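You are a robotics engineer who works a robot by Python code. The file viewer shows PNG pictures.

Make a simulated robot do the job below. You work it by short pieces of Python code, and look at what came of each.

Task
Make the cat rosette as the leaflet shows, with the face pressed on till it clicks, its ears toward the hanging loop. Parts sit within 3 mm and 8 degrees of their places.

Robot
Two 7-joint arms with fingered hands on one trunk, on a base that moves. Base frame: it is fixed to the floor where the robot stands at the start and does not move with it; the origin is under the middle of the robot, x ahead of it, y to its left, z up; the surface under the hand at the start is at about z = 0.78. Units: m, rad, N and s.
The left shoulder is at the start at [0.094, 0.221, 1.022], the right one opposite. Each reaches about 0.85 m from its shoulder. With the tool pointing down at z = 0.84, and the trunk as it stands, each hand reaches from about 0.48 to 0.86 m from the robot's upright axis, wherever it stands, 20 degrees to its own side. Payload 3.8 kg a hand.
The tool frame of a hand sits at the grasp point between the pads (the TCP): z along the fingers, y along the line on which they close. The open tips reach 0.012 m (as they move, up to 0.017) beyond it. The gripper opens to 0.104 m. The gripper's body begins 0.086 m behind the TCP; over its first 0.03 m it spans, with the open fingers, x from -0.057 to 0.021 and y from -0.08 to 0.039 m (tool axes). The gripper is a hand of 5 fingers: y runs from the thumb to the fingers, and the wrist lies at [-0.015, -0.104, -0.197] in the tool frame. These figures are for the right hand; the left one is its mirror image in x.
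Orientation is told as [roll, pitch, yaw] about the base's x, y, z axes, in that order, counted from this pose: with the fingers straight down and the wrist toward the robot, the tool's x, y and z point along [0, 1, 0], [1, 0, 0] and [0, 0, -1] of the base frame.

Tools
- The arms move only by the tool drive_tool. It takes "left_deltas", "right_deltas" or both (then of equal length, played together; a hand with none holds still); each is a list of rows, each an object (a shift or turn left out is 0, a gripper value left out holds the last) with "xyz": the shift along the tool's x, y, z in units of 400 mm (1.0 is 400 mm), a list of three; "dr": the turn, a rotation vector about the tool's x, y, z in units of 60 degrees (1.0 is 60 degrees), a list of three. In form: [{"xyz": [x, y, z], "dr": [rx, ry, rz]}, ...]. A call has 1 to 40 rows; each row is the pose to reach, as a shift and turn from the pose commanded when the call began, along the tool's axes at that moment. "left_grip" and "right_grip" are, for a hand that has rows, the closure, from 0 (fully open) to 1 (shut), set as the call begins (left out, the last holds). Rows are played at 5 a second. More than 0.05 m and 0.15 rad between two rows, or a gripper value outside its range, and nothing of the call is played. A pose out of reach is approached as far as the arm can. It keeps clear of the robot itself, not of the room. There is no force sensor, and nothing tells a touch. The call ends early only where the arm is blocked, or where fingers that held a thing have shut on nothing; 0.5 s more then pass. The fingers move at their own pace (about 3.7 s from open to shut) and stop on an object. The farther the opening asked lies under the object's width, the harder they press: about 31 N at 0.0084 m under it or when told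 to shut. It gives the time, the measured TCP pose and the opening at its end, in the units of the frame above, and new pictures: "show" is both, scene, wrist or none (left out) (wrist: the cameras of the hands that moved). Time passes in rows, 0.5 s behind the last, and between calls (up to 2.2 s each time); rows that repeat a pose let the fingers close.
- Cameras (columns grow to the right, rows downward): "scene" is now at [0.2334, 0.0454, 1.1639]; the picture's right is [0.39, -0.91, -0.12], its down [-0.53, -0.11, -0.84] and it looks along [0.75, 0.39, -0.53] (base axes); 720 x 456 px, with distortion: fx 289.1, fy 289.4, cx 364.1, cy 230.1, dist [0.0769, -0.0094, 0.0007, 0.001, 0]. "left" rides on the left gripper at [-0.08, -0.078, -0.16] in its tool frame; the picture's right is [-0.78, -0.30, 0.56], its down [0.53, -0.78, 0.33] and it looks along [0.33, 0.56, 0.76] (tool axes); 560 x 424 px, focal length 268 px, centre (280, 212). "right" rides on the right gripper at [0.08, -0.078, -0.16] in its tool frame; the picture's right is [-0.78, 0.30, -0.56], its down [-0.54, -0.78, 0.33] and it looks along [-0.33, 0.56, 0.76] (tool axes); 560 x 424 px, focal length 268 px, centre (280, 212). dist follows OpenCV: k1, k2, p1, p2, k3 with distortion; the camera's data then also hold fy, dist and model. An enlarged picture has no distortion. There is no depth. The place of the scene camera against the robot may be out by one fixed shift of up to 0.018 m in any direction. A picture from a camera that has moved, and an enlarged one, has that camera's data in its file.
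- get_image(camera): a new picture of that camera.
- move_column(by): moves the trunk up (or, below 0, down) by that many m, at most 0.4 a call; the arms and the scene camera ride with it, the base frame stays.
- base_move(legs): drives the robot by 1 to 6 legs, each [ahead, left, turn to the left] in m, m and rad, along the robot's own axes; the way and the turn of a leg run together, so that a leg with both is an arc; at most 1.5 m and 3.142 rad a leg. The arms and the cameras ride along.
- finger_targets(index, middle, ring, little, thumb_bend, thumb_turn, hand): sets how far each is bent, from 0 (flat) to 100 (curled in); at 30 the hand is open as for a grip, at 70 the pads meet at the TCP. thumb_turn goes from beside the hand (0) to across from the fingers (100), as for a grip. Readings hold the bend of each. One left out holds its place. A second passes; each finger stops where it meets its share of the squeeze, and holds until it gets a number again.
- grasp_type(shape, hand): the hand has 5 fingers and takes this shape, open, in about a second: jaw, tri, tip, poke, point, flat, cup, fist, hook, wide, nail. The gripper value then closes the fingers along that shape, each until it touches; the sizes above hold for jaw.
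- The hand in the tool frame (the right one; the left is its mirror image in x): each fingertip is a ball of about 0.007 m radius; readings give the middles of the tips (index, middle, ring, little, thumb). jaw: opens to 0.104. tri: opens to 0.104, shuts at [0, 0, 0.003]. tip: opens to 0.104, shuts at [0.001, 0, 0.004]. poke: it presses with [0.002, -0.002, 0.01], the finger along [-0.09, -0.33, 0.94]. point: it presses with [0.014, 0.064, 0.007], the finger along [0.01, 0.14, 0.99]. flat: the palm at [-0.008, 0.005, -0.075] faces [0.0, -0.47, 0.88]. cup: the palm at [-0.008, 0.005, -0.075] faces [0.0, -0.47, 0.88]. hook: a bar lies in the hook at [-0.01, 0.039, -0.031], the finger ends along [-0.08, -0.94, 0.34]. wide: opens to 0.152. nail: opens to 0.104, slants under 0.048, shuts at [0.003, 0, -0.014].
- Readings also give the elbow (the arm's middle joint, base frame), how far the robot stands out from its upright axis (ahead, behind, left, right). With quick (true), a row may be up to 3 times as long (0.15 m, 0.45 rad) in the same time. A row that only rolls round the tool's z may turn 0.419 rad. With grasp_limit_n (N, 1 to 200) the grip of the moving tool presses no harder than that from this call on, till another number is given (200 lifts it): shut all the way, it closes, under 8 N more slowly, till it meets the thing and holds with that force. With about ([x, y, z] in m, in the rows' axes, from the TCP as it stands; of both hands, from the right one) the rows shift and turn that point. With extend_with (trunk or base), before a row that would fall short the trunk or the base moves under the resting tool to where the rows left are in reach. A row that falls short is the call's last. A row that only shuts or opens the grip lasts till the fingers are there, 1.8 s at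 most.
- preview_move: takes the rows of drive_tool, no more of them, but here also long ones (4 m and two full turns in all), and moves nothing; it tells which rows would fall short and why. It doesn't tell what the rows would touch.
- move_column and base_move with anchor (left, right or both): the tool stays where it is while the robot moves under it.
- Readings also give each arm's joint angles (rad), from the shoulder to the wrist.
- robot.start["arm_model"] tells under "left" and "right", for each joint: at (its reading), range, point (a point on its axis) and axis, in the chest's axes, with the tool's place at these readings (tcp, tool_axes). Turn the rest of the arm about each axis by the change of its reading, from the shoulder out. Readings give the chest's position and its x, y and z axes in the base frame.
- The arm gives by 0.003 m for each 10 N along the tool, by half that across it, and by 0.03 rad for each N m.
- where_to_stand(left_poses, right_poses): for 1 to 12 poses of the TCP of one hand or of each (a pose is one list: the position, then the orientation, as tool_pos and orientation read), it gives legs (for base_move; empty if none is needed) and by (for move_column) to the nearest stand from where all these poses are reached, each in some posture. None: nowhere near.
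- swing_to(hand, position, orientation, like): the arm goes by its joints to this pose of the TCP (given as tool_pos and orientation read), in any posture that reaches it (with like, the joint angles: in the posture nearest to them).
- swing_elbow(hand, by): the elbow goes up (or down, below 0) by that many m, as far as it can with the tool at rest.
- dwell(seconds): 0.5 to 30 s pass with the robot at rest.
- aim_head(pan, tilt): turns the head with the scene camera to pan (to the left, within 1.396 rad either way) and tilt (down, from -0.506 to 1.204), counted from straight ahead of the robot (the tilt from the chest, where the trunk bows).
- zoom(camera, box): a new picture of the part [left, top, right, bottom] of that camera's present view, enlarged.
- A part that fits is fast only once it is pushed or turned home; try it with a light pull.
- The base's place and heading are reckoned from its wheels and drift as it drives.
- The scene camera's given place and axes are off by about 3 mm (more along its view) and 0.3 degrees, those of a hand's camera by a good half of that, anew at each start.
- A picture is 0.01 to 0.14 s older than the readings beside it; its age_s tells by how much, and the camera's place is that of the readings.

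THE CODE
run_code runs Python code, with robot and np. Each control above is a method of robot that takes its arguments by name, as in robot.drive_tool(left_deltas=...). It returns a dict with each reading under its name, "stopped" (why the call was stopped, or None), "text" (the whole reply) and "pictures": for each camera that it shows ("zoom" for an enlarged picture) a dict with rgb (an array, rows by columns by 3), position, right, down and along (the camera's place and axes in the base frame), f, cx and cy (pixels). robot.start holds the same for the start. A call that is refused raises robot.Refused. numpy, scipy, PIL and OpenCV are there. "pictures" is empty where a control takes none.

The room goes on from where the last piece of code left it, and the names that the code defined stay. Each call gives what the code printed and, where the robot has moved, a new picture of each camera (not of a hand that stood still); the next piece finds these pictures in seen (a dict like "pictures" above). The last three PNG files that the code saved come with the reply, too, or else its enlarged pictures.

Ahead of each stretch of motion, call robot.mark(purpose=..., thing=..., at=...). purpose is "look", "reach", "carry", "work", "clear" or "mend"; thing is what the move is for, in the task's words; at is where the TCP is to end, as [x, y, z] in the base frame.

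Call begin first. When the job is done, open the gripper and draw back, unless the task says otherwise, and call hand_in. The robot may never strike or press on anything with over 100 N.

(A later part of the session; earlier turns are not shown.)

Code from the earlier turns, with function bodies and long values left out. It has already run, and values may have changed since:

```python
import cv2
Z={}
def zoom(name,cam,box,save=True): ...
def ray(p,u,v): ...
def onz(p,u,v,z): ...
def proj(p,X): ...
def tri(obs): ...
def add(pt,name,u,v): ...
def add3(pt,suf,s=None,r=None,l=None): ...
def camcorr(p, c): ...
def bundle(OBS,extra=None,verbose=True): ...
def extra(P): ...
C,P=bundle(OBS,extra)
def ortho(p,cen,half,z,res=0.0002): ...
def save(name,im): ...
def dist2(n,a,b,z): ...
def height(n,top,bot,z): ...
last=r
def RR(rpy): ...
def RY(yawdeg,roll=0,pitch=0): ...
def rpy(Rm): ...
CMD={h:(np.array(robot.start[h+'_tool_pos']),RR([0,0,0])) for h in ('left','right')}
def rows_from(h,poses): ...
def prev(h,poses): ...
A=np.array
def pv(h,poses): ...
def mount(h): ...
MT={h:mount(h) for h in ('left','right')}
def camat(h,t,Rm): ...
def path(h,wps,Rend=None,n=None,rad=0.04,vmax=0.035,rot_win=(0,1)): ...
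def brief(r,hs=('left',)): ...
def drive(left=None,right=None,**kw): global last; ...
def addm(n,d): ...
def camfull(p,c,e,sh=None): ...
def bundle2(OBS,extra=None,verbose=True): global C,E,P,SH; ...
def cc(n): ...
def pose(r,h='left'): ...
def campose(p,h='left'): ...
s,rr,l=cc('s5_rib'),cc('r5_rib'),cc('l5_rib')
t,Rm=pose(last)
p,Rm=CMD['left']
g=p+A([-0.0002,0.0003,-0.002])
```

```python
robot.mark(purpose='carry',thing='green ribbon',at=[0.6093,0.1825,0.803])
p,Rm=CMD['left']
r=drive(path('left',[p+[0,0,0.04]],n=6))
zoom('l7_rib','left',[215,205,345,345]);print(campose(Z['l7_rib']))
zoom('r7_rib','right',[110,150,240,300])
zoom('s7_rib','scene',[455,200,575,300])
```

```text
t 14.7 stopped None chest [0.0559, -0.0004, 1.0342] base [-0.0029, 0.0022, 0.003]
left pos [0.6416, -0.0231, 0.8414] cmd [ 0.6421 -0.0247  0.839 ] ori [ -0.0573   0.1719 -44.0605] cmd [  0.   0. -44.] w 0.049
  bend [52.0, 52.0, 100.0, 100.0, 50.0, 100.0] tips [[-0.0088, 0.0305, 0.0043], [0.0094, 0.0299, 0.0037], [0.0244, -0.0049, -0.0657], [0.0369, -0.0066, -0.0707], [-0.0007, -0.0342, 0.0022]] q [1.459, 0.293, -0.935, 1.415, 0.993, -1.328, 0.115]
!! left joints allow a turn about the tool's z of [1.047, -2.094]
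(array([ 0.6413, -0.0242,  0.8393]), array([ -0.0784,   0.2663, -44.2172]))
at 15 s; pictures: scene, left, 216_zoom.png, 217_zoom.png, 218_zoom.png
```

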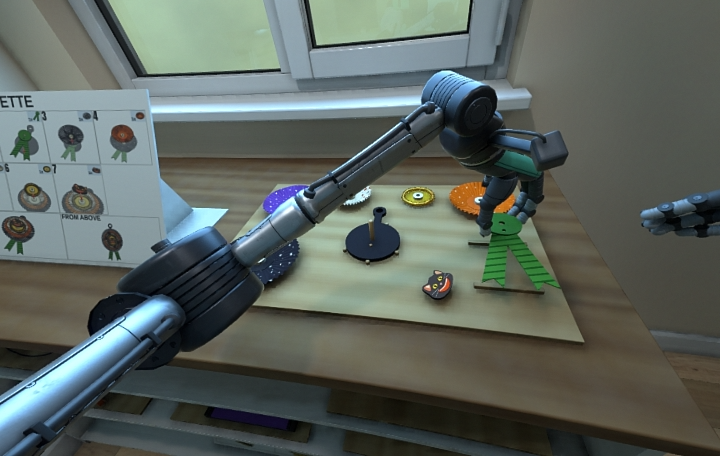

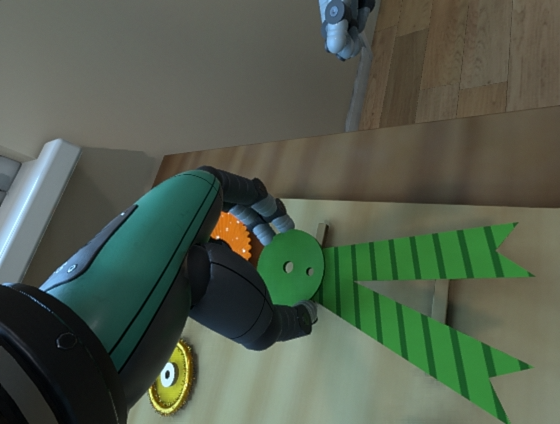

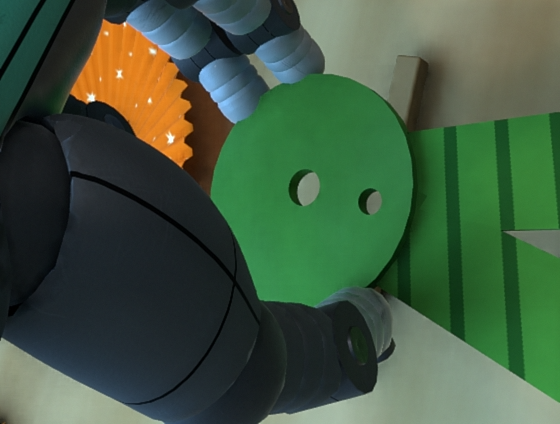

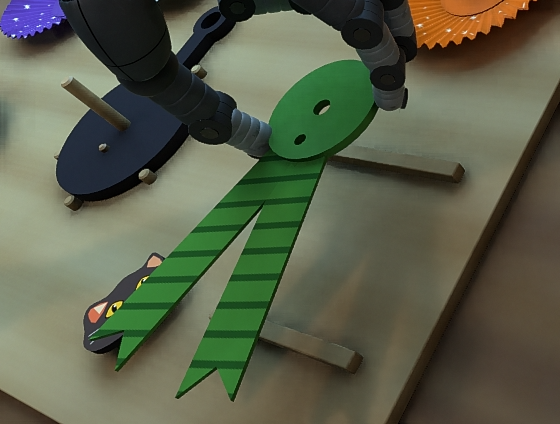

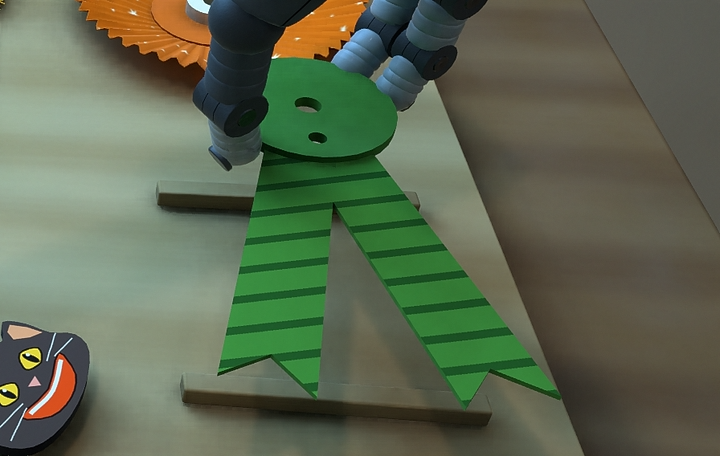

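```python
def cs(n): return camfull(Z[n],C[n[0]],E[n[0]+'4'],SH if n[0]=='s' else None)
s,rr=cs('s7_rib'),cs('r7_rib')
Q={k:tri([(s,*a),(rr,*b)]) for k,a,b in [('c',(308,104.3),(321.5,107.3)),('k',(317.3,137.3),(299.7,139)),('t1',(218,373),(88.5,337)),('t2',(318,398),(115,369)),('t3',(466,409),(175.5,396)),('t4',(561.5,396),(232.5,400))]}
for k in Q: print(k,Q[k])
def ang(v): return np.degrees(np.arctan2(v[1],v[0]))
a_now=ang(Q['c'][0]-np.mean([Q[k][0] for k in ('t1','t2','t3','t4')],0))
a_0=ang(P['rib_c']-np.mean([P['rib_'+k] for k in ('t1','t2','t3','t4')],0))
print('rib tails',a_now,a_0,'key',ang(Q['c'][0]-Q['k'][0]),ang(P['rib_c']-P['rib_k']),'base',ang(P['loop']-P['peg']),ang(P['loop']-P['pin']),ang(P['peg']-P['pin']),ang(P['peg']-P['p2']))
p,Rm=CMD['left'];off=Q['c'][0]-p;print('off',off)
dy=ang(P['loop']-P['pin'])-a_now
assert abs(dy)<3
tgt=P['peg']+[0,0,0.004+0.005]-off
pl=path('left',[p+[-0.003,0.02,0.025],tgt+[0.003,-0.02,0.018],tgt],RY(-44+dy),n=13)
r=drive(pl)
zoom('l8_rib','left',[235,215,365,345]);print(campose(Z['l8_rib']))
zoom('r8_rib','right',[60,145,160,230])
zoom('s8_rib','scene',[330,195,415,275])
```

```text
c (array([ 0.6416, -0.024 ,  0.8398]), [0.1, 0.1])
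k (array([ 0.624 , -0.0265,  0.8398]), [0.05, 0.05])
t1 (array([0.5142, 0.002 , 0.8377]), [0.6, 0.6])
t2 (array([ 0.5114, -0.0241,  0.8373]), [0.43, 0.43])
t3 (array([ 0.5168, -0.0611,  0.8369]), [0.39, 0.39])
t4 (array([ 0.527 , -0.0855,  0.8367]), [0.13, 0.13])
rib tails 8.304932787482217 7.818297586428396 key 7.921967798668938 7.7162347865114915 base 7.626976258628335 7.758696676055817 8.404156905213059 7.9837995456947635
off [-0.0005  0.0007  0.0008]
t 17.7 stopped None chest [0.0572, -0.0004, 1.0334] base [-0.0029, 0.0022, 0.003]
left pos [0.609, 0.1831, 0.8475] cmd [0.6098 0.1815 0.8471] ori [  0.      -0.0573 -44.5188] cmd [  0.       0.     -44.5462] w 0.0487
  bend [52.0, 52.0, 100.0, 100.0, 50.0, 100.0] tips [[-0.0088, 0.0305, 0.0043], [0.0094, 0.0299, 0.0037], [0.0244, -0.0049, -0.0657], [0.0369, -0.0066, -0.0707], [-0.0007, -0.0342, 0.0022]] q [1.264, 0.815, -0.688, 1.705, 1.286, -1.363, -0.145]
!! left joints allow a turn about the tool's z of [1.745, -3.491]
(array([0.6084, 0.1831, 0.8473]), array([  0.032 ,   0.0667, -44.5916]))
at 18 s; pictures: scene, left, 221_zoom.png, 222_zoom.png, 223_zoom.png
```

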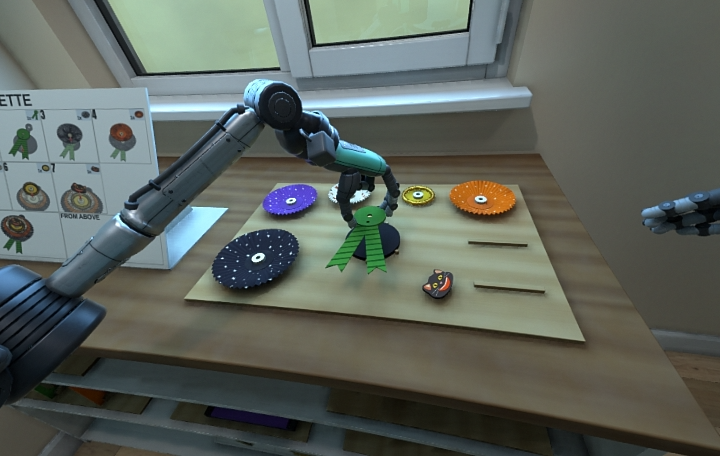

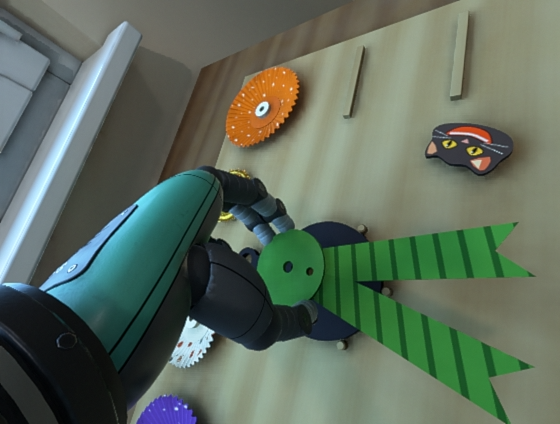

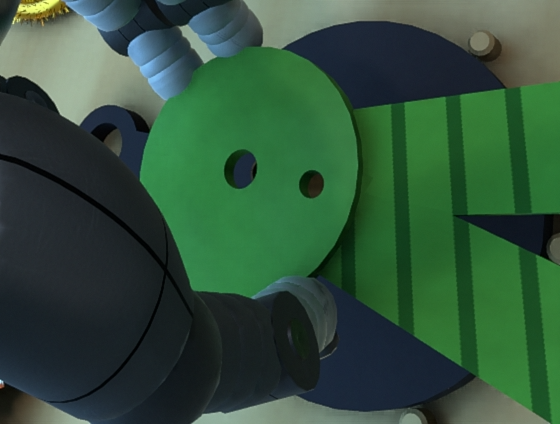

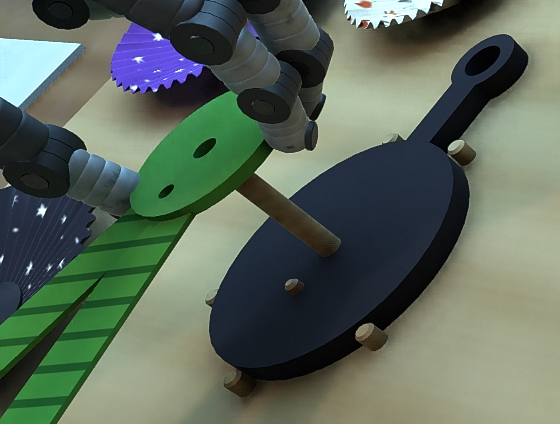

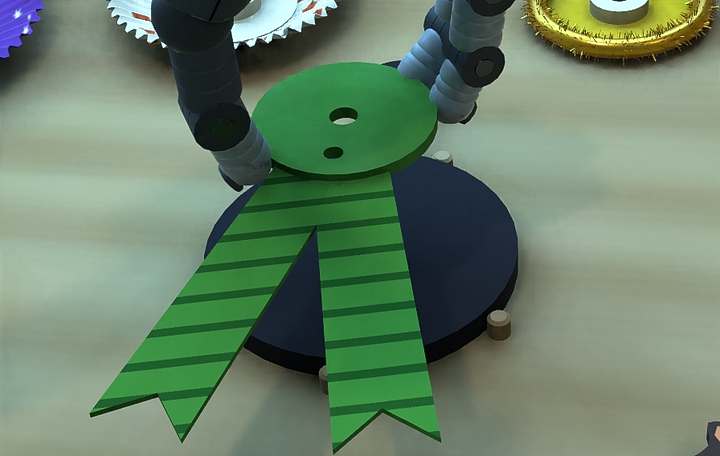

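```python
def reg(n,d,show=True):
    q=cs(n) if n[0]!='l' else cc(n)
    e=A([A(uv)-proj(q,P[k])[0] for k,uv in d.items()])
    if show: print(n,'res',e.round(1).tolist())
    m=e.mean(0);q=dict(q);q['cx']+=m[0];q['cy']+=m[1];return q
# reference: peg seen by the same two cameras, registered the same way
s0=reg('s3_base',{'p3':(504.5,325.5),'p4':(444,151.3)})
r0=reg('r4_base',{'pin':(200.5,278),'loop':(399,46.5),'p3':(277,327.5),'p4':(372.5,136)})
PEG,e=tri([(s0,341.7,133),(r0,135,157.5)]);print('peg',PEG,e,P['peg'])
s=reg('s8_rib',{'p3':(498.5,316),'p4':(442,155.5)})
rr=reg('r8_rib',{'pin':(290.5,284),'loop':(481.5,60.5),'p3':(364.5,331),'p4':(455.5,146.5)})
c=tri([(s,343.5,116),(rr,204.5,148)]);k=tri([(s,333.5,152.7),(rr,166.5,191.3)])
print(c,k,'err mm',(c[0]-PEG)*1000,ang(c[0]-k[0]))
l=reg('l8_rib',{'p3':(480.5,43)})
print(onz(l,240.5,169,c[0][2])-P['peg'])
print(Z['r8_rib']['position'],Z['s8_rib']['position'])
```

```text
s3_base res [[0.8, 0.4], [0.4, 0.3]]
r4_base res [[0.1, -0.1], [0.2, -0.5], [0.3, 0.2], [0.3, 0.4]]
peg [0.6092 0.1821 0.8389] [0.11, 0.11] [0.6093 0.1822 0.8388]
s8_rib res [[0.5, -0.1], [-0.3, 0.7]]
r8_rib res [[0.1, 0.7], [-0.4, 0.1], [0.5, 0.3], [-0.6, 0.7]]
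(array([0.6095, 0.1828, 0.8472]), [0.25, 0.25]) (array([0.5918, 0.1802, 0.8472]), [0.16, 0.16]) err mm [0.3907 0.6633 8.3481] 8.101183974286554
l8_rib res [[3.4, 2.5]]
[0.0007 0.0006 0.0084]
[ 0.5505 -0.3036  1.0391] [0.2321 0.0353 1.1503]
at 18 s; pictures: none, as the robot has not moved
```

```python
p,Rm=CMD['left'];d=A([-0.0004,-0.0006,0])
r=drive([(p+d+[0,0,-z],Rm) for z in (0.001,0.003,0.005,0.007,0.009)])
zoom('l9_rib','left',[235,215,365,345]);print(campose(Z['l9_rib']))
zoom('r9_rib','right',[60,145,160,230])
zoom('s9_rib','scene',[330,195,415,275])
```

```text
t 19.0 stopped None chest [0.0572, -0.0004, 1.0334] base [-0.0029, 0.0022, 0.003]
left pos [0.6083, 0.182, 0.8402] cmd [0.6094 0.1809 0.8381] ori [  0.       0.     -44.5188] cmd [  0.       0.     -44.5462] w 0.0487
  bend [52.0, 52.0, 100.0, 100.0, 50.0, 100.0] tips [[-0.0088, 0.0305, 0.0043], [0.0094, 0.0299, 0.0037], [0.0244, -0.0049, -0.0657], [0.0369, -0.0066, -0.0707], [-0.0018, -0.0335, 0.0034]] q [1.244, 0.819, -0.691, 1.71, 1.278, -1.346, -0.147]
!! left joints allow a turn about the tool's z of [1.745, -3.491]
(array([0.608, 0.182, 0.839]), array([  0.0353,  -0.0169, -44.752 ]))
at 19 s; pictures: scene, left, 226_zoom.png, 227_zoom.png, 228_zoom.png
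```

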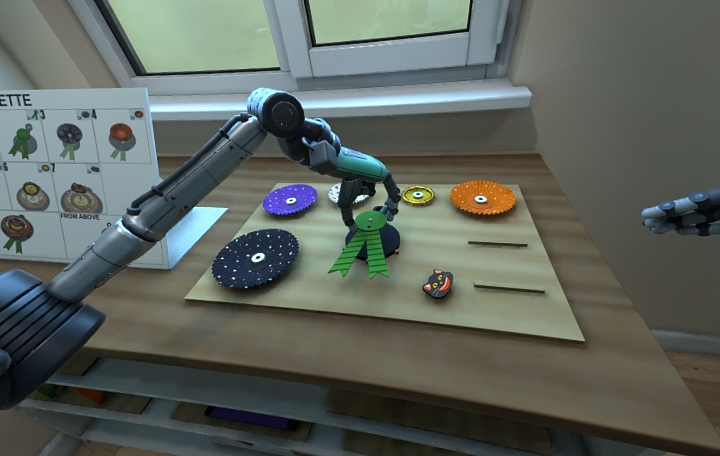

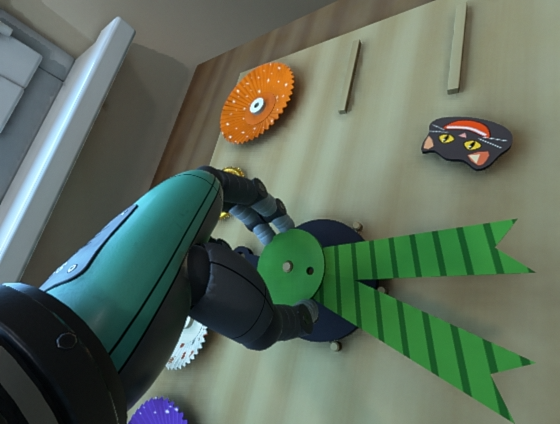

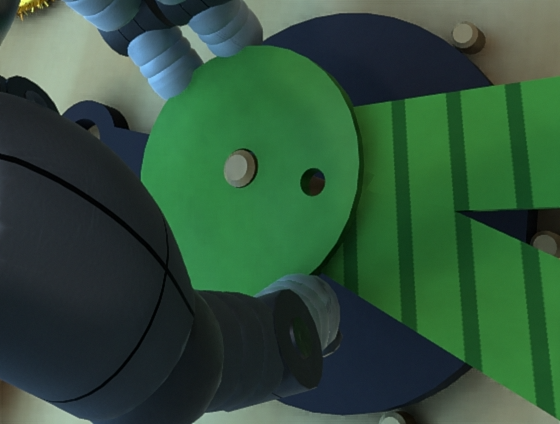

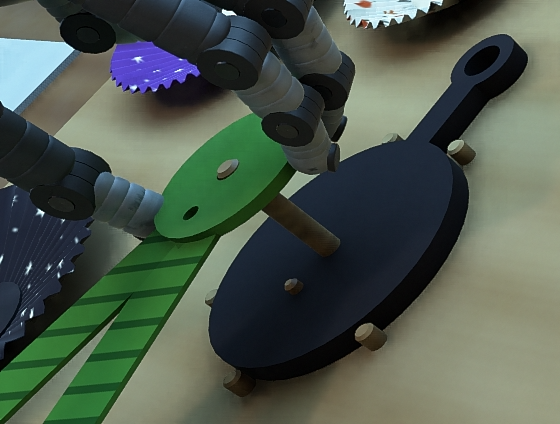

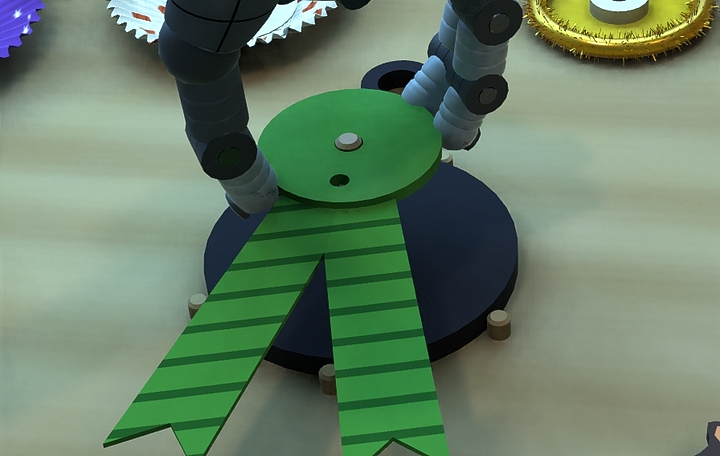

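```python
s=reg('s9_rib',{'p3':(498.5,316),'p1':(197,300)})
rr=reg('r9_rib',{'pin':(290.5,284),'loop':(481.5,60.5),'p3':(364.5,331),'p4':(455.5,146.5)})
c=tri([(s,349,143),(rr,228.5,169.5)]);k=tri([(s,339.5,180.3),(rr,190.7,212.7)]);v=tri([(s,324,254),(rr,131,294)])
print(c,k,v,ang(c[0]-k[0]),ang(c[0]-v[0]),ang(P['rib_c']-P['rib_v']))
l=cc('l9_rib');l8=cc('l8_rib')
print(ang(onz(l,241,168,c[0][2])-onz(l,456,211,c[0][2]-0.0023)),ang(onz(l8,240.5,169,0.8472)-onz(l8,453,214.5,0.8449)))
```

```text
s9_rib res [[0.6, 0.1], [-0.2, 1.1]]
r9_rib res [[0.1, 0.8], [-0.3, 0.2], [0.5, 0.4], [-0.6, 0.8]]
(array([0.6087, 0.1815, 0.838 ]), [0.27, 0.27]) (array([0.5908, 0.1789, 0.8381]), [0.23, 0.23]) (array([0.5606, 0.1741, 0.8359]), [0.06, 0.06]) 8.478984280794991 8.844860623521232 7.7931927462513615
8.50802399877425 8.055320076545389
at 19 s; pictures: none, as the robot has not moved
```

```python
p,Rm=CMD['left']
r=drive(path('left',[p+[0.0003,0.0003,-0.033]],RY(-45.1),n=7))
zoom('l10_rib','left',[235,215,365,345]);print(campose(Z['l10_rib']))
zoom('r10_rib','right',[80,170,160,235])
zoom('s10_rib','scene',[330,195,415,275])
```

```text
t 20.7 stopped None chest [0.0569, -0.0006, 1.0335] base [-0.0029, 0.0022, 0.003]
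left pos [0.6072, 0.1815, 0.8082] cmd [0.6097 0.1812 0.8051] ori [  0.0573  -0.0573 -45.0918] cmd [  0.    0.  -45.1] w 0.0487
  bend [52.0, 52.0, 100.0, 100.0, 50.0, 100.0] tips [[-0.0088, 0.0305, 0.0043], [0.0094, 0.0299, 0.0037], [0.0244, -0.0049, -0.0657], [0.0369, -0.0066, -0.0707], [-0.0003, -0.0349, 0.0039]] q [1.18, 0.826, -0.702, 1.71, 1.258, -1.283, -0.178]
!! left joints allow a turn about the tool's z of [1.92, -3.316]
(array([0.609 , 0.1822, 0.8056]), array([  0.1453,   0.007 , -45.157 ]))
at 21 s; pictures: scene, left, 231_zoom.png, 232_zoom.png, 233_zoom.png
```

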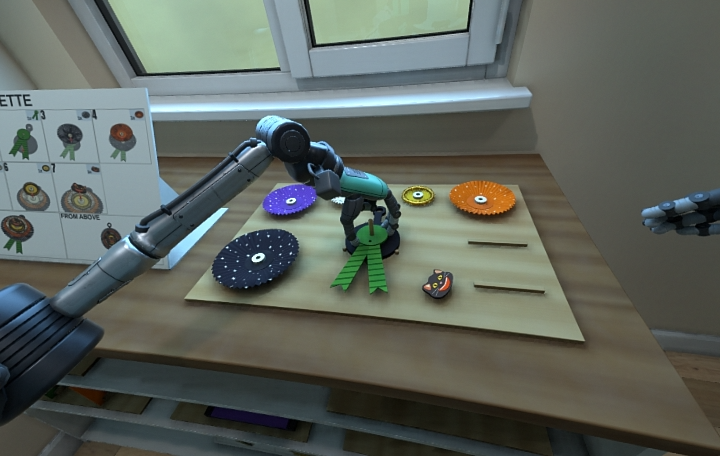

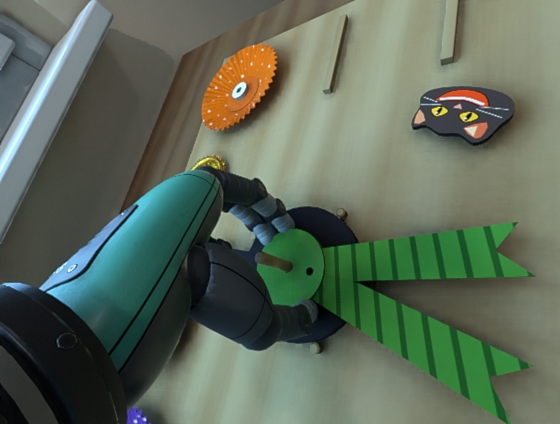

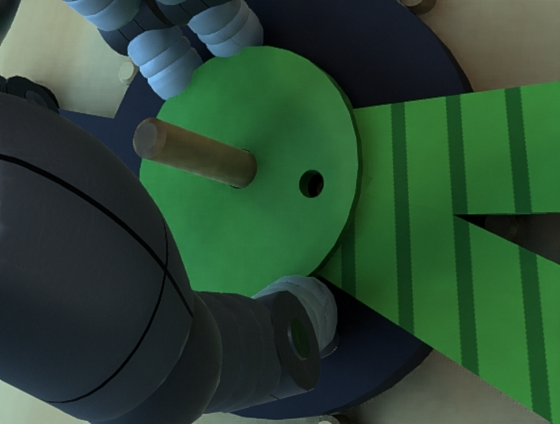

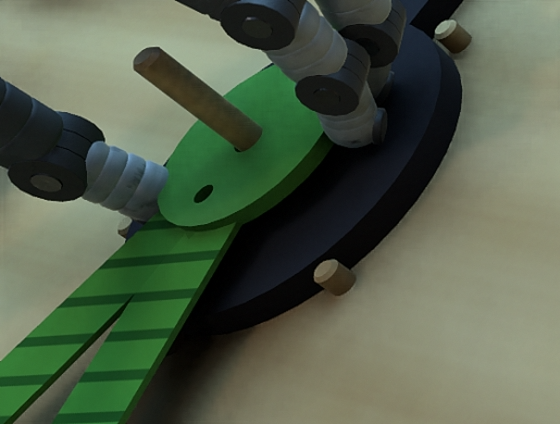

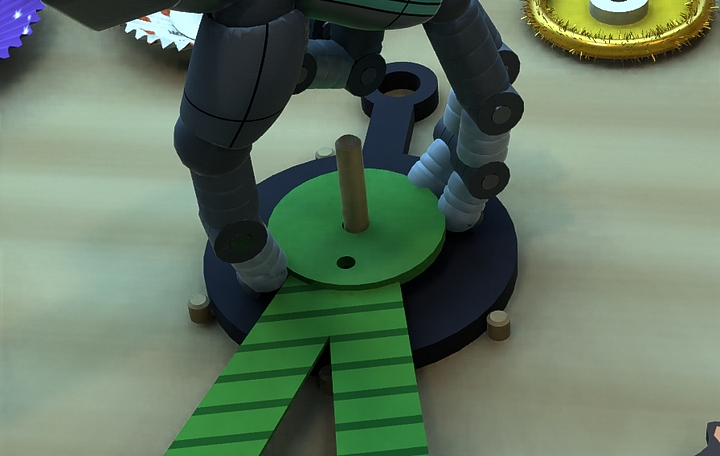

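```python
s=reg('s10_rib',{'p3':(498.5,316.5),'p1':(197,300.5),'peg':(348,140.5),'loop':(399.5,82)})
rr=reg('r10_rib',{'peg':(145,58),'p3':(326,270),'p4':(446,28.5)})
k=tri([(s,346,262.3),(rr,203.5,193.5)]);v=tri([(s,329,338),(rr,133,293)])
print(k,v,(k[0]-P['pin'])*1000,ang(k[0]-v[0]),ang(P['rib_k']-P['rib_v']))
```

```text
s10_rib res [[0.9, 0.3], [-0.2, 1.2], [1.1, 2.2], [0.7, 0.5]]
r10_rib res [[-1.8, 3.6], [0.7, 0.8], [0.3, 0.9]]
(array([0.5905, 0.1797, 0.8063]), [0.23, 0.23]) (array([0.5608, 0.1759, 0.8036]), [0.55, 0.55]) [-0.693   0.1494  7.2732] 7.261332204358001 7.83943862907676
at 21 s; pictures: none, as the robot has not moved
```

```python
p,Rm=CMD['left']
r=drive(path('left',[p+[0.0003,0.0,-0.0025]],RY(-44.9),n=2))
p,Rm=CMD['left']
robot.mark(purpose='clear',thing='green ribbon',at=[0.61,0.182,0.88])
r=drive([(p,Rm)],left_grip=0.35)
zoom('l11_rib','left',[235,215,365,345])
zoom('r11_rib','right',[80,170,160,235])
zoom('s11_rib','scene',[330,195,415,275])
```

```text
t 21.3 stopped None chest [0.0554, 0.0004, 1.0322] base [-0.0029, 0.0022, 0.003]
left pos [0.6076, 0.1827, 0.8068] cmd [0.61   0.1812 0.8026] ori [  0.0573  -0.0573 -45.0918] cmd [  0.    0.  -44.9] w 0.0492
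  bend [52.0, 53.0, 100.0, 100.0, 50.0, 100.0] tips [[-0.0088, 0.0305, 0.0043], [0.0086, 0.0301, 0.0031], [0.0244, -0.0049, -0.0657], [0.0369, -0.0066, -0.0707], [-0.0003, -0.0342, 0.0028]] q [1.182, 0.822, -0.702, 1.703, 1.258, -1.283, -0.182]
!! left joints allow a turn about the tool's z of [1.92, -3.316]
t 22.8 stopped None chest [0.0555, 0.0007, 1.0321] base [-0.0029, 0.0022, 0.003]
left pos [0.6085, 0.1831, 0.807] cmd [0.61   0.1812 0.8026] ori [  0.1146  -0.3438 -45.0918] cmd [  0.    0.  -44.9] w 0.0728
  bend [42.0, 43.0, 96.0, 97.0, 42.0, 99.0] tips [[-0.0086, 0.0442, 0.004], [0.0087, 0.0415, 0.0026], [0.0243, -0.0071, -0.0559], [0.0356, -0.0076, -0.063], [0.0008, -0.0451, 0.0035]] q [1.178, 0.824, -0.7, 1.705, 1.257, -1.276, -0.182]
!! left joints allow a turn about the tool's z of [1.92, -3.316]
at 23 s; pictures: scene, left, 237_zoom.png, 238_zoom.png, 239_zoom.png
```

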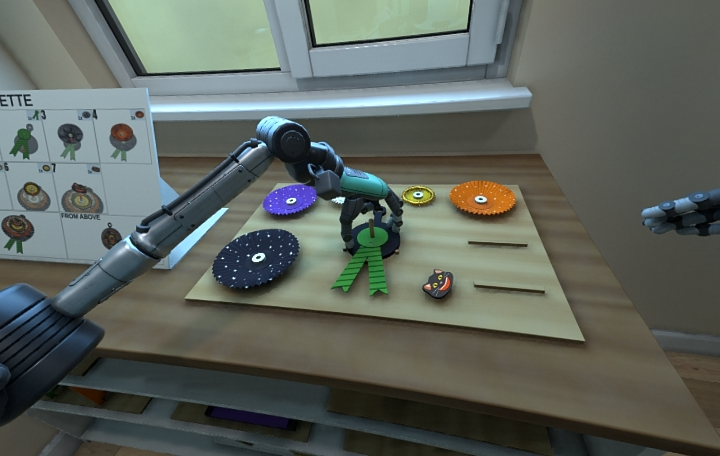

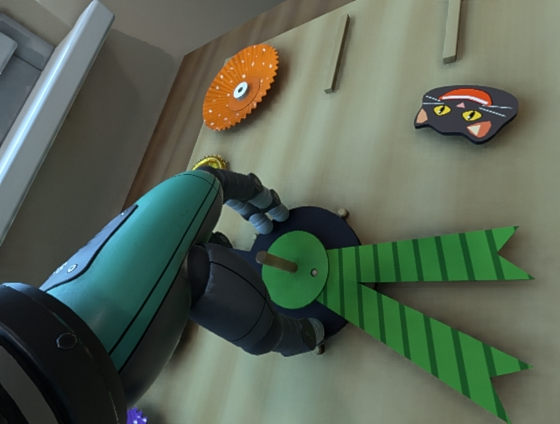

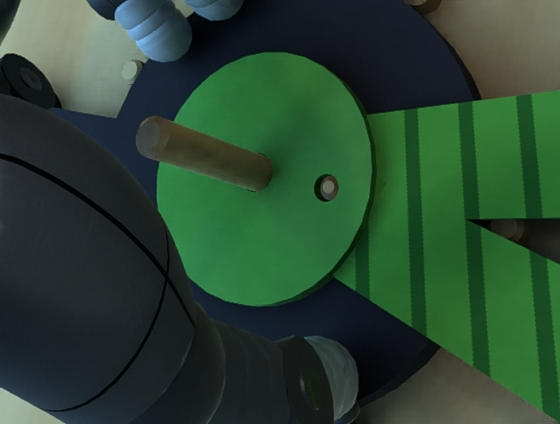

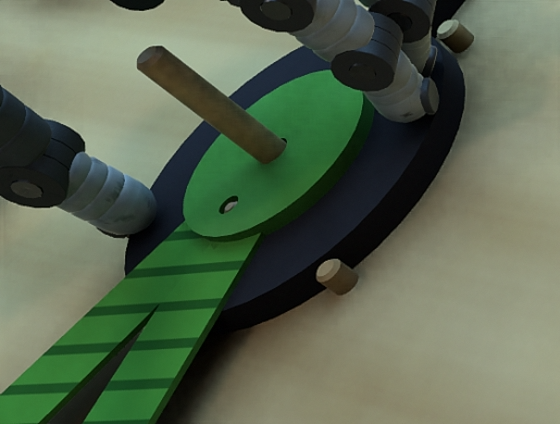

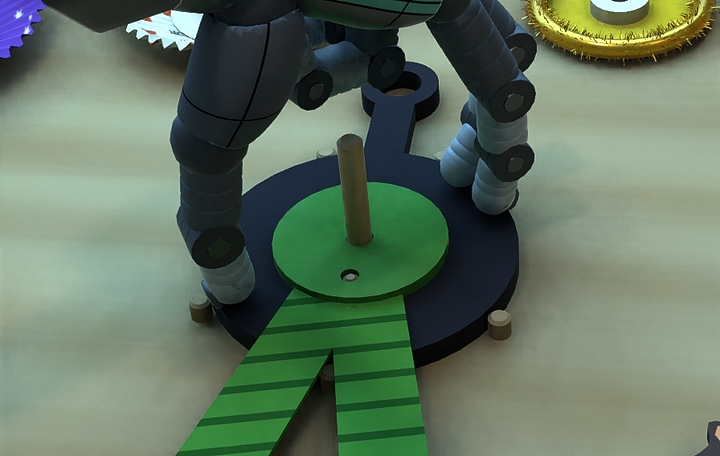

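```python
p,Rm=CMD['left']
b=P['blk']
g=[b[0],b[1],0.818]
robot.mark(purpose='reach',thing='black frill',at=[float(b[0]),float(b[1]),0.801])
pl=path('left',[[p[0],p[1],0.895],[b[0],b[1],0.875],g],RY(-25),n=17,rad=0.035,rot_win=(0.15,0.85))[1:]
r=drive(pl,left_grip=0.73)
zoom('l12_blk','left',[235,215,365,345]);print(campose(Z['l12_blk']))
zoom('r12_blk','right',[5,175,85,235])
zoom('s12_blk','scene',[222,225,297,280])
```

```text
t 24.2 stopped stopped in row 4 (left hand): the held thing left the tool; the commanded pose is now the measured one chest [0.0564, 0.0003, 1.033] base [-0.0029, 0.0022, 0.003]
left pos [0.6079, 0.1807, 0.8632] cmd [0.5182 0.3664 0.818 ] ori [ -0.1146   0.     -43.7167] cmd [  0.   0. -25.] w 0.0311
  bend [58.0, 58.0, 95.0, 96.0, 59.0, 100.0] tips [[-0.0094, 0.0231, 0.0047], [0.0089, 0.023, 0.0039], [0.0243, -0.0071, -0.0559], [0.0359, -0.0075, -0.0616], [-0.0005, -0.0227, 0.0029]] q [1.306, 0.815, -0.696, 1.709, 1.292, -1.389, -0.112]
!! left joints allow a turn about the tool's z of [1.745, -3.316]
!! stopped in row 4 (left hand) the held thing left the tool; the commanded pose is now the measured one
time_s: 24.2
left_tool_pos: [0.6079, 0.1807, 0.8632]
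left_orientation: [-0.002, 0.0, -0.763]
left_width: 0.0311
left_shape: tri
left_bend: [58.0, 58.0, 95.0, 96.0, 59.0, 100.0]
left_fingertips: [[-0.0094, 0.0231, 0.0047], [0.0089, 0.023, 0.0039], [0.0243, -0.0071, -0.0559], [0.0359, -0.0075, -0.0616], [-0.0005, -0.0227, 0.0029]]
left_joint angles: [1.306, 0.815, -0.696, 1.709, 1.292, -1.389, -0.112]
left_elbow: [0.285, 0.4183, 0.9263]
right_tool_pos: [0.5904, -0.2046, 0.8753]
right_orientation: [0.957, 0.088, 0.262]
right_width: 0.1038
right_shape: jaw
right_bend: [30.0, 30.0, 30.0, 30.0, 30.0, 97.0]
right_fingertips: [[0.0059, 0.0576, 0.0024], [-0.0109, 0.0586, 0.0041], [-0.0277, 0.0596, -0.0006], [-0.0429, 0.0571, -0.0185], [0.0002, -0.0588, 0.0022]]
right_joint angles: [1.075, 1.031, -0.602, 1.571, -1.171, 1.1, -2.824]
right_elbow: [0.2235, -0.4612, 0.9233]
left joints allow a turn about the tool's z of: [1.745, -3.316]
trunk travel left (down, up): [-0.117, 0.34]
robot x, y, heading: [-0.0029, 0.0022, 0.003]
stands out: [0.675, 0.316, 0.501, 0.536]
chest position: [0.0564, 0.0003, 1.033]
chest axes: [[0.955, 0.0, -0.2965], [0.0, 1.0, -0.0001], [0.2965, 0.0001, 0.955]]
head pan, tilt: [0.33, 0.401]
stopped in row 4 (left hand): the held thing left the tool; the commanded pose is now the measured one
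(array([0.6082, 0.1809, 0.8635]), array([  0.08  ,   0.1168, -43.8791]))
at 24 s; pictures: scene, left, 242_zoom.png, 243_zoom.png, 244_zoom.png
```

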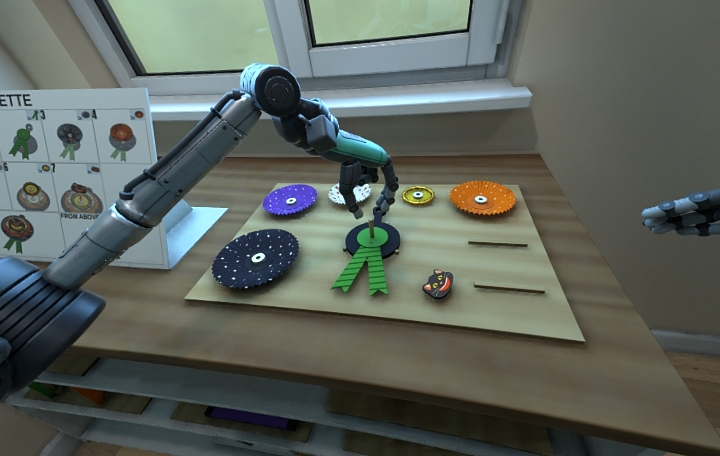

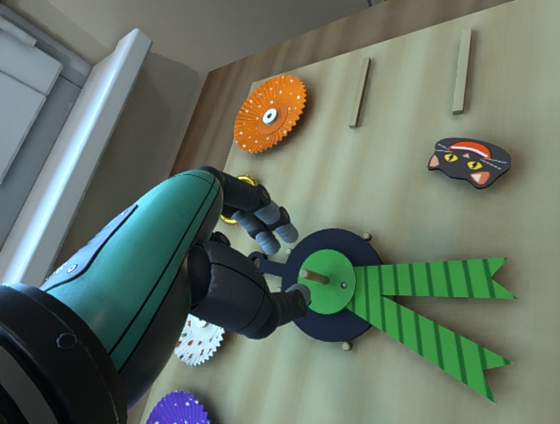

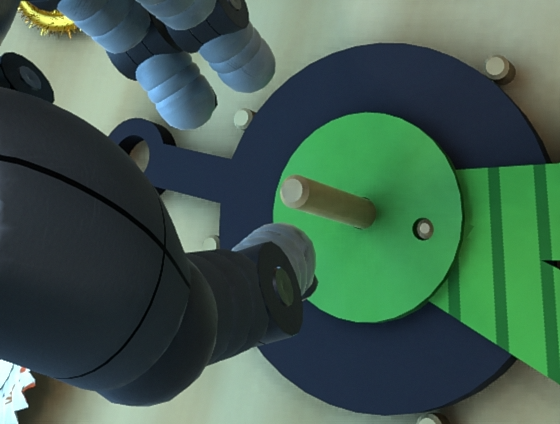

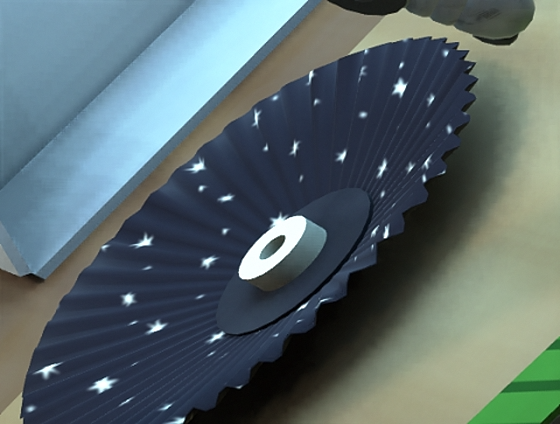

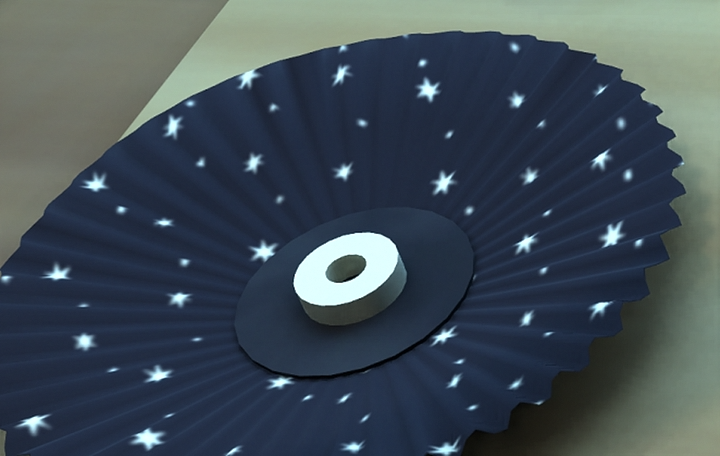

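```python
CMD['left']=(A([0.6085,0.1805,0.8630]),RY(-43.8))
_drive=drive
def drive(left=None,right=None,**kw):
    r=_drive(left,right,**kw)
    if r['stopped'] and left is not None: CMD['left']=pose(r)
    return r
print(tri([(cs('s12_blk'),346,268.3),(cs('r12_blk'),272.5,246.5)]),P['blk'])
p,Rm=CMD['left']
pl=path('left',[[b[0],b[1],0.866],g],RY(-25),n=12,rad=0.035,rot_win=(0,0.8))
r=drive(pl,left_grip=0.73)
zoom('l13_blk','left',[235,215,365,345]);print(campose(Z['l13_blk']))
zoom('r13_blk','right',[5,175,85,235])
zoom('s13_blk','scene',[222,225,297,280])
```

```text
(array([0.5193, 0.3668, 0.7957]), [1.3, 1.3]) [0.5182 0.3664 0.7955]
t 27.1 stopped None chest [0.0562, 0.0002, 1.033] base [-0.0029, 0.0022, 0.003]
left pos [0.5182, 0.367, 0.8182] cmd [0.5182 0.3664 0.818 ] ori [  0.       0.1719 -24.9237] cmd [  0.   0. -25.] w 0.0279
  bend [59.0, 60.0, 95.0, 96.0, 59.0, 100.0] tips [[-0.0085, 0.0209, 0.0054], [0.0094, 0.0206, 0.0042], [0.0247, -0.0068, -0.0552], [0.0359, -0.0075, -0.0616], [-0.0005, -0.0227, 0.0029]] q [0.749, 1.655, -0.508, 1.977, 1.672, -0.846, -0.093]
!! left joints allow a turn about the tool's z of [2.967, -1.571]
(array([0.5171, 0.3655, 0.8176]), array([  0.0311,   0.1701, -25.0918]))
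at 27 s; pictures: scene, left, 247_zoom.png, 248_zoom.png, 249_zoom.png
```

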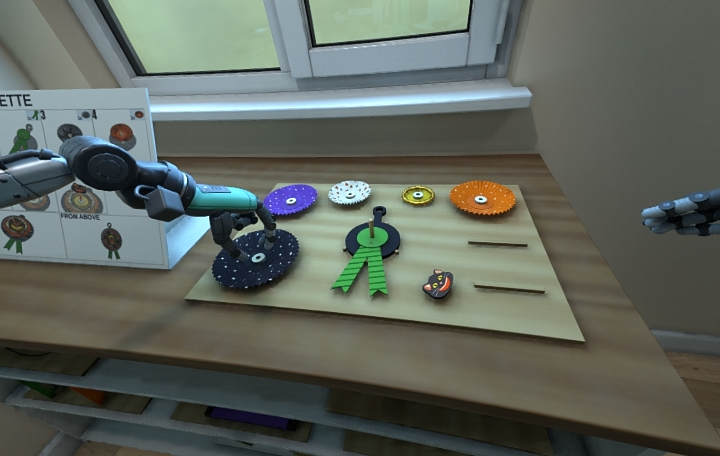

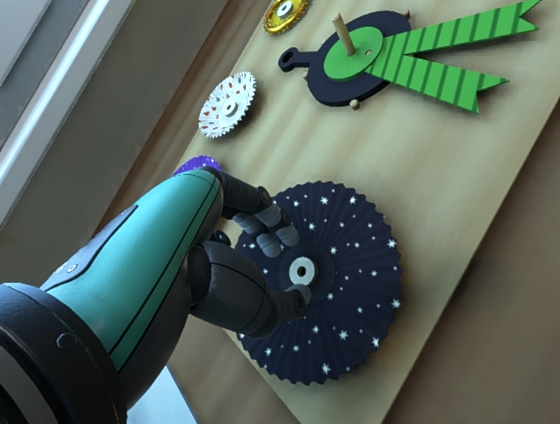

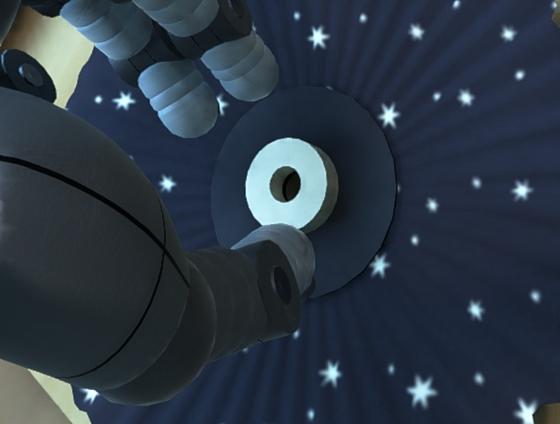

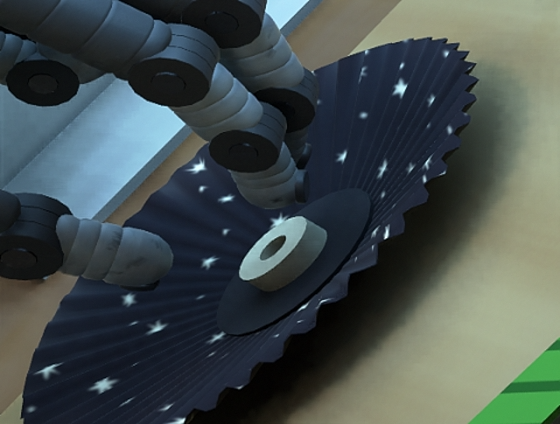

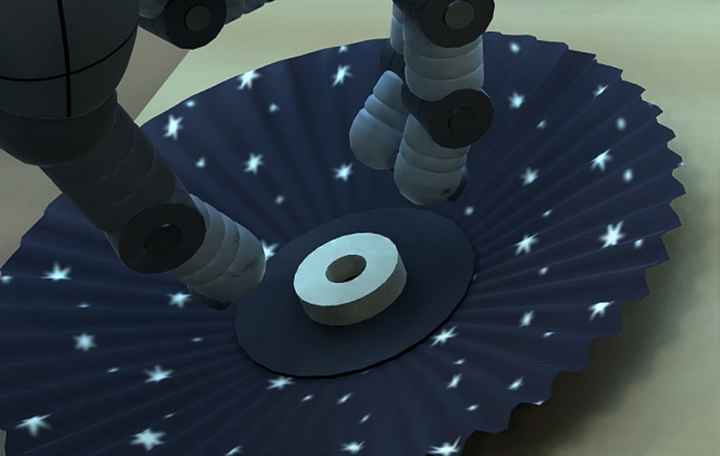

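```python
s=reg('s13_blk',{'blk':(345.5,268.5)});rr=reg('r13_blk',{'blk':(272.3,247)});l=reg('l13_blk',{'blk':(285.3,184.3)})
Rm=CMD['left'][1]
for nm,ob in (('thumb',[(s,231,267),(rr,144,258)]),('thumb',[(s,231,267),(rr,144,258),(l,279,259)]),('index',[(s,428,170),(rr,271,177)]),('index',[(s,428,170),(rr,271,177),(l,247,69)]),('mid',[(s,382,136),(l,187,106)])):
    X,e=tri(ob);print(nm,Rm.T@(X-P['blk'])*1000,e)
zoom('s13_base','scene',[335,198,412,272])
zoom('r13_base','right',[80,148,175,230])
zoom('l13_base','left',[270,0,425,115])
```

```text
s13_blk res [[1.5, 1.5]]
r13_blk res [[-0.8, -7.9]]
l13_blk res [[-0.4, -2.3]]
thumb [ -0.416  -20.7271 -17.2156] [0.21, 0.21]
thumb [ -0.3188 -20.6767 -17.2214] [0.28, 0.15, 0.16]
index [ -8.7749  21.548  -18.4269] [0.57, 0.57]
index [ -9.2743  21.5878 -18.5975] [0.52, 0.69, 0.25]
mid [  8.0524  21.0558 -19.1146] [0.41, 0.41]
at 27 s; pictures: 251_zoom.png, 252_zoom.png, 253_zoom.png
```

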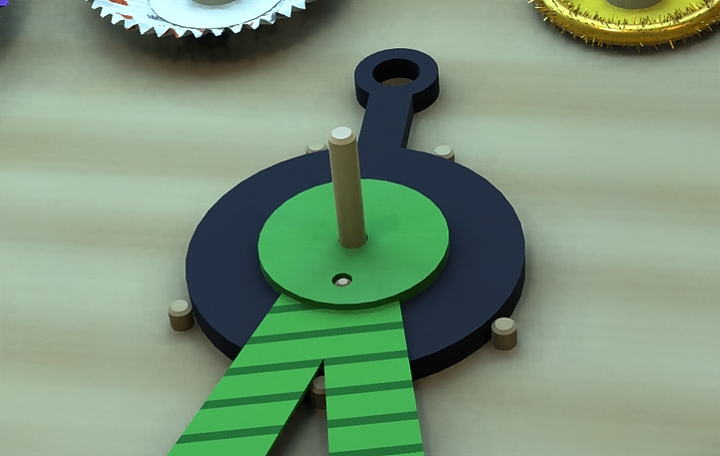

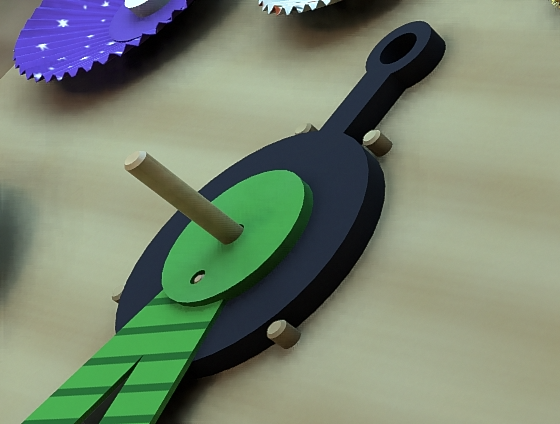

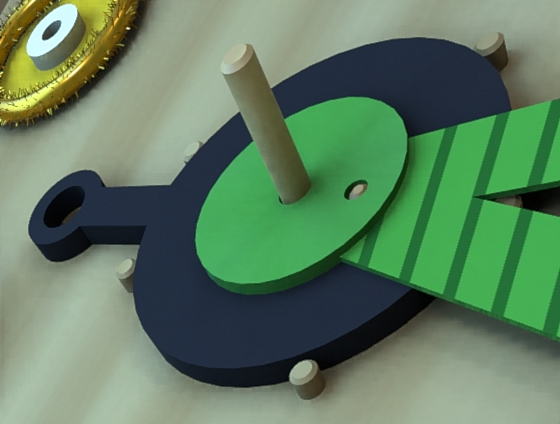

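```python
s0=reg('s13_base',{'p3':(504,324.5),'p4':(443.5,150.3),'p1':(179,306)})
r0=reg('r13_base',{'p3':(276.5,328),'p4':(372,136.5)})
PEG,e=tri([(s0,341.3,132.3),(r0,134,158.5)]);print('peg',PEG,e)
print('rib top',tri([(s0,342,280),(r0,197.5,277)]))
p,Rm=CMD['left']
d=Rm@A([0.0004,-0.0010,0])
pl=[(p+d*min(1,f*2)+[0,0,-0.017*f],Rm) for f in (0.2,0.5,0.8,0.95,1.0)]
r=drive(pl)
r=drive([CMD['left']]*5,left_grip=1.0,grasp_limit_n=5)
zoom('l14_blk','left',[235,215,335,315]);print(campose(Z['l14_blk']))
zoom('r14_blk','right',[2,175,92,245])
zoom('s14_blk','scene',[222,225,297,280])
```

```text
s13_base res [[1.1, 0.6], [0.8, 0.6], [0.8, 0.5]]
r13_base res [[-1.4, -3.9], [-0.7, -3.2]]
peg [0.6091 0.182  0.839 ] [0.0, 0.0]
rib top (array([0.5912, 0.1796, 0.8   ]), [0.19, 0.19])
t 28.4 stopped None chest [0.0562, 0.0002, 1.033] base [-0.0029, 0.0022, 0.003]
left pos [0.516, 0.3679, 0.802] cmd [0.5175 0.3672 0.801 ] ori [  0.       0.1719 -24.9237] cmd [  0.   0. -25.] w 0.0272
  bend [59.0, 60.0, 95.0, 96.0, 59.0, 100.0] tips [[-0.0085, 0.0209, 0.0054], [0.0094, 0.0206, 0.0042], [0.0247, -0.0068, -0.0552], [0.0359, -0.0075, -0.0616], [-0.0005, -0.0227, 0.0029]] q [0.728, 1.653, -0.532, 1.974, 1.658, -0.805, -0.099]
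!! left joints allow a turn about the tool's z of [2.967, -1.745]
t 30.2 stopped None chest [0.0559, -0.0001, 1.033] base [-0.0029, 0.0022, 0.003]
left pos [0.5165, 0.3676, 0.8042] cmd [0.5175 0.3672 0.801 ] ori [  0.1146   0.0573 -24.9237] cmd [  0.   0. -25.] w 0.0113
  bend [69.0, 67.0, 100.0, 100.0, 65.0, 100.0] tips [[-0.0086, 0.009, 0.0041], [0.0096, 0.012, 0.0033], [0.0246, -0.0072, -0.0634], [0.0354, -0.0067, -0.0677], [0.0003, -0.0102, 0.0028]] q [0.73, 1.653, -0.531, 1.974, 1.658, -0.808, -0.098]
!! left joints allow a turn about the tool's z of [2.967, -1.745]
(array([0.5165, 0.3671, 0.8028]), array([  0.1567,   0.0983, -25.0177]))
at 30 s; pictures: scene, left, 256_zoom.png, 257_zoom.png, 258_zoom.png
```

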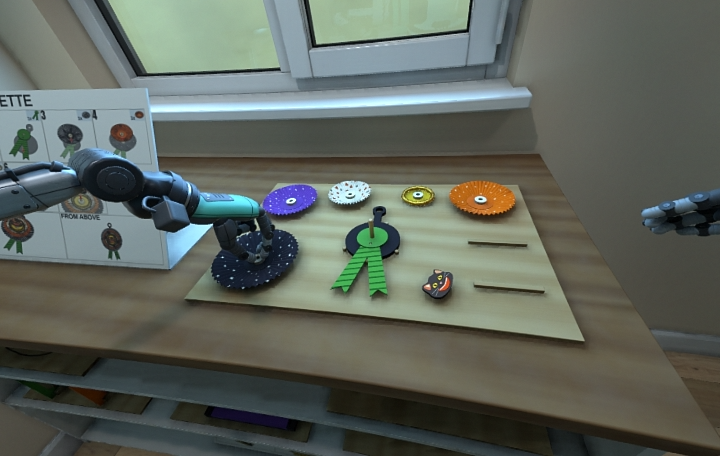

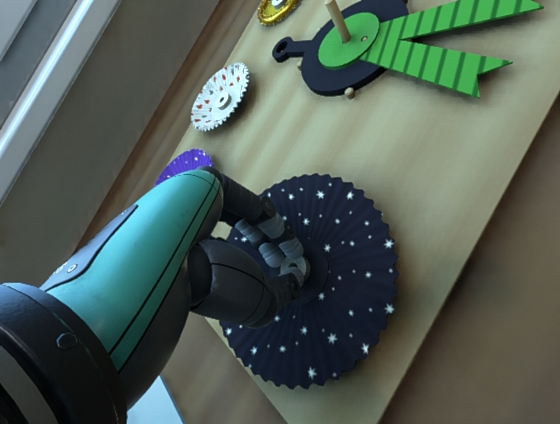

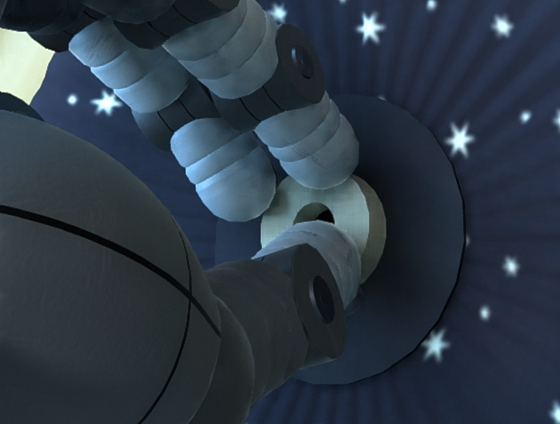

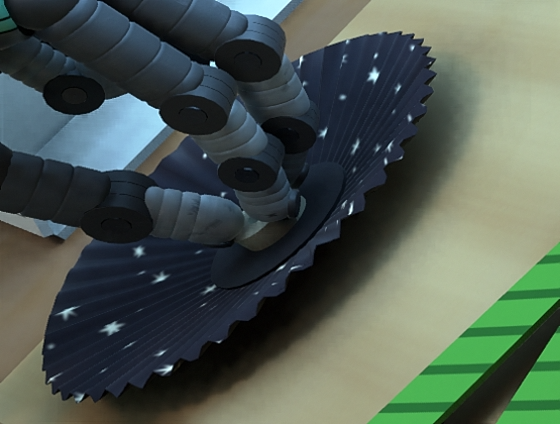

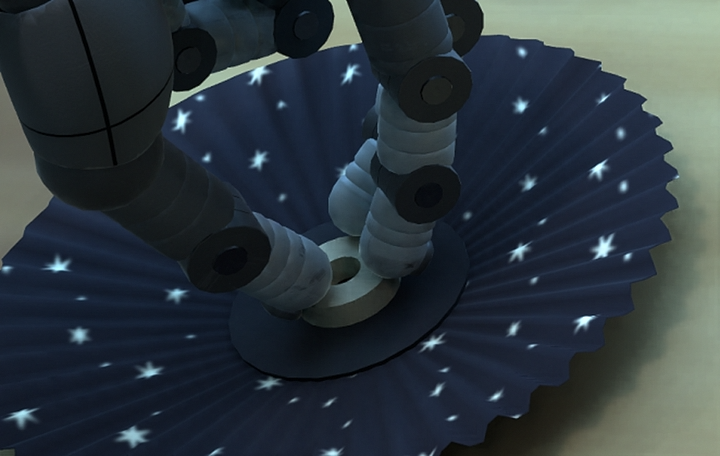

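```python
s=cs('s14_blk');s['cx']+=1.5;s['cy']+=1.5
rr=cs('r14_blk');rr['cy']+=-1
l=cc('l14_blk');l['cy']-=2.3
H,e=tri([(s,339,272),(l,314,225)]);print(H,e)
for nm,ob in (('thumb',[(s,296,275),(rr,216,219)]),('thumb',[(s,296,275),(rr,216,219),(l,316,266)]),('index',[(s,393,244),(rr,268,197),(l,318,148)]),('mid',[(s,361,204),(l,236,180)])):
    X,e=tri(ob);print(nm,Rm.T@(X-H)*1000,e)
def bright(n,g=0.55,box=None,k=1):
    im=Z[n]['rgb'].astype(float)/255
    if box: im=im[box[1]:box[3],box[0]:box[2]]
    im=(np.clip(im**g*1.1,0,1)*255).astype(np.uint8)
    return cv2.resize(im,None,fx=k,fy=k,interpolation=cv2.INTER_CUBIC)
save('b1.png',bright('s14_blk',box=[170,120,500,390],k=3))
save('b2.png',bright('r14_blk',box=[110,110,380,320],k=3))
```

```text
[0.517  0.3672 0.7956] [0.06, 0.06]
thumb [ 0.6778 -7.8321 -6.3505] [1.14, 1.14]
thumb [ 0.0482 -8.1459 -6.2834] [0.64, 1.67, 1.06]
index [-7.275  10.6512 -5.3175] [0.71, 1.88, 1.19]
mid [ 8.9761 12.655  -5.2536] [0.01, 0.01]
at 30 s; pictures: b1.png, b2.png
```

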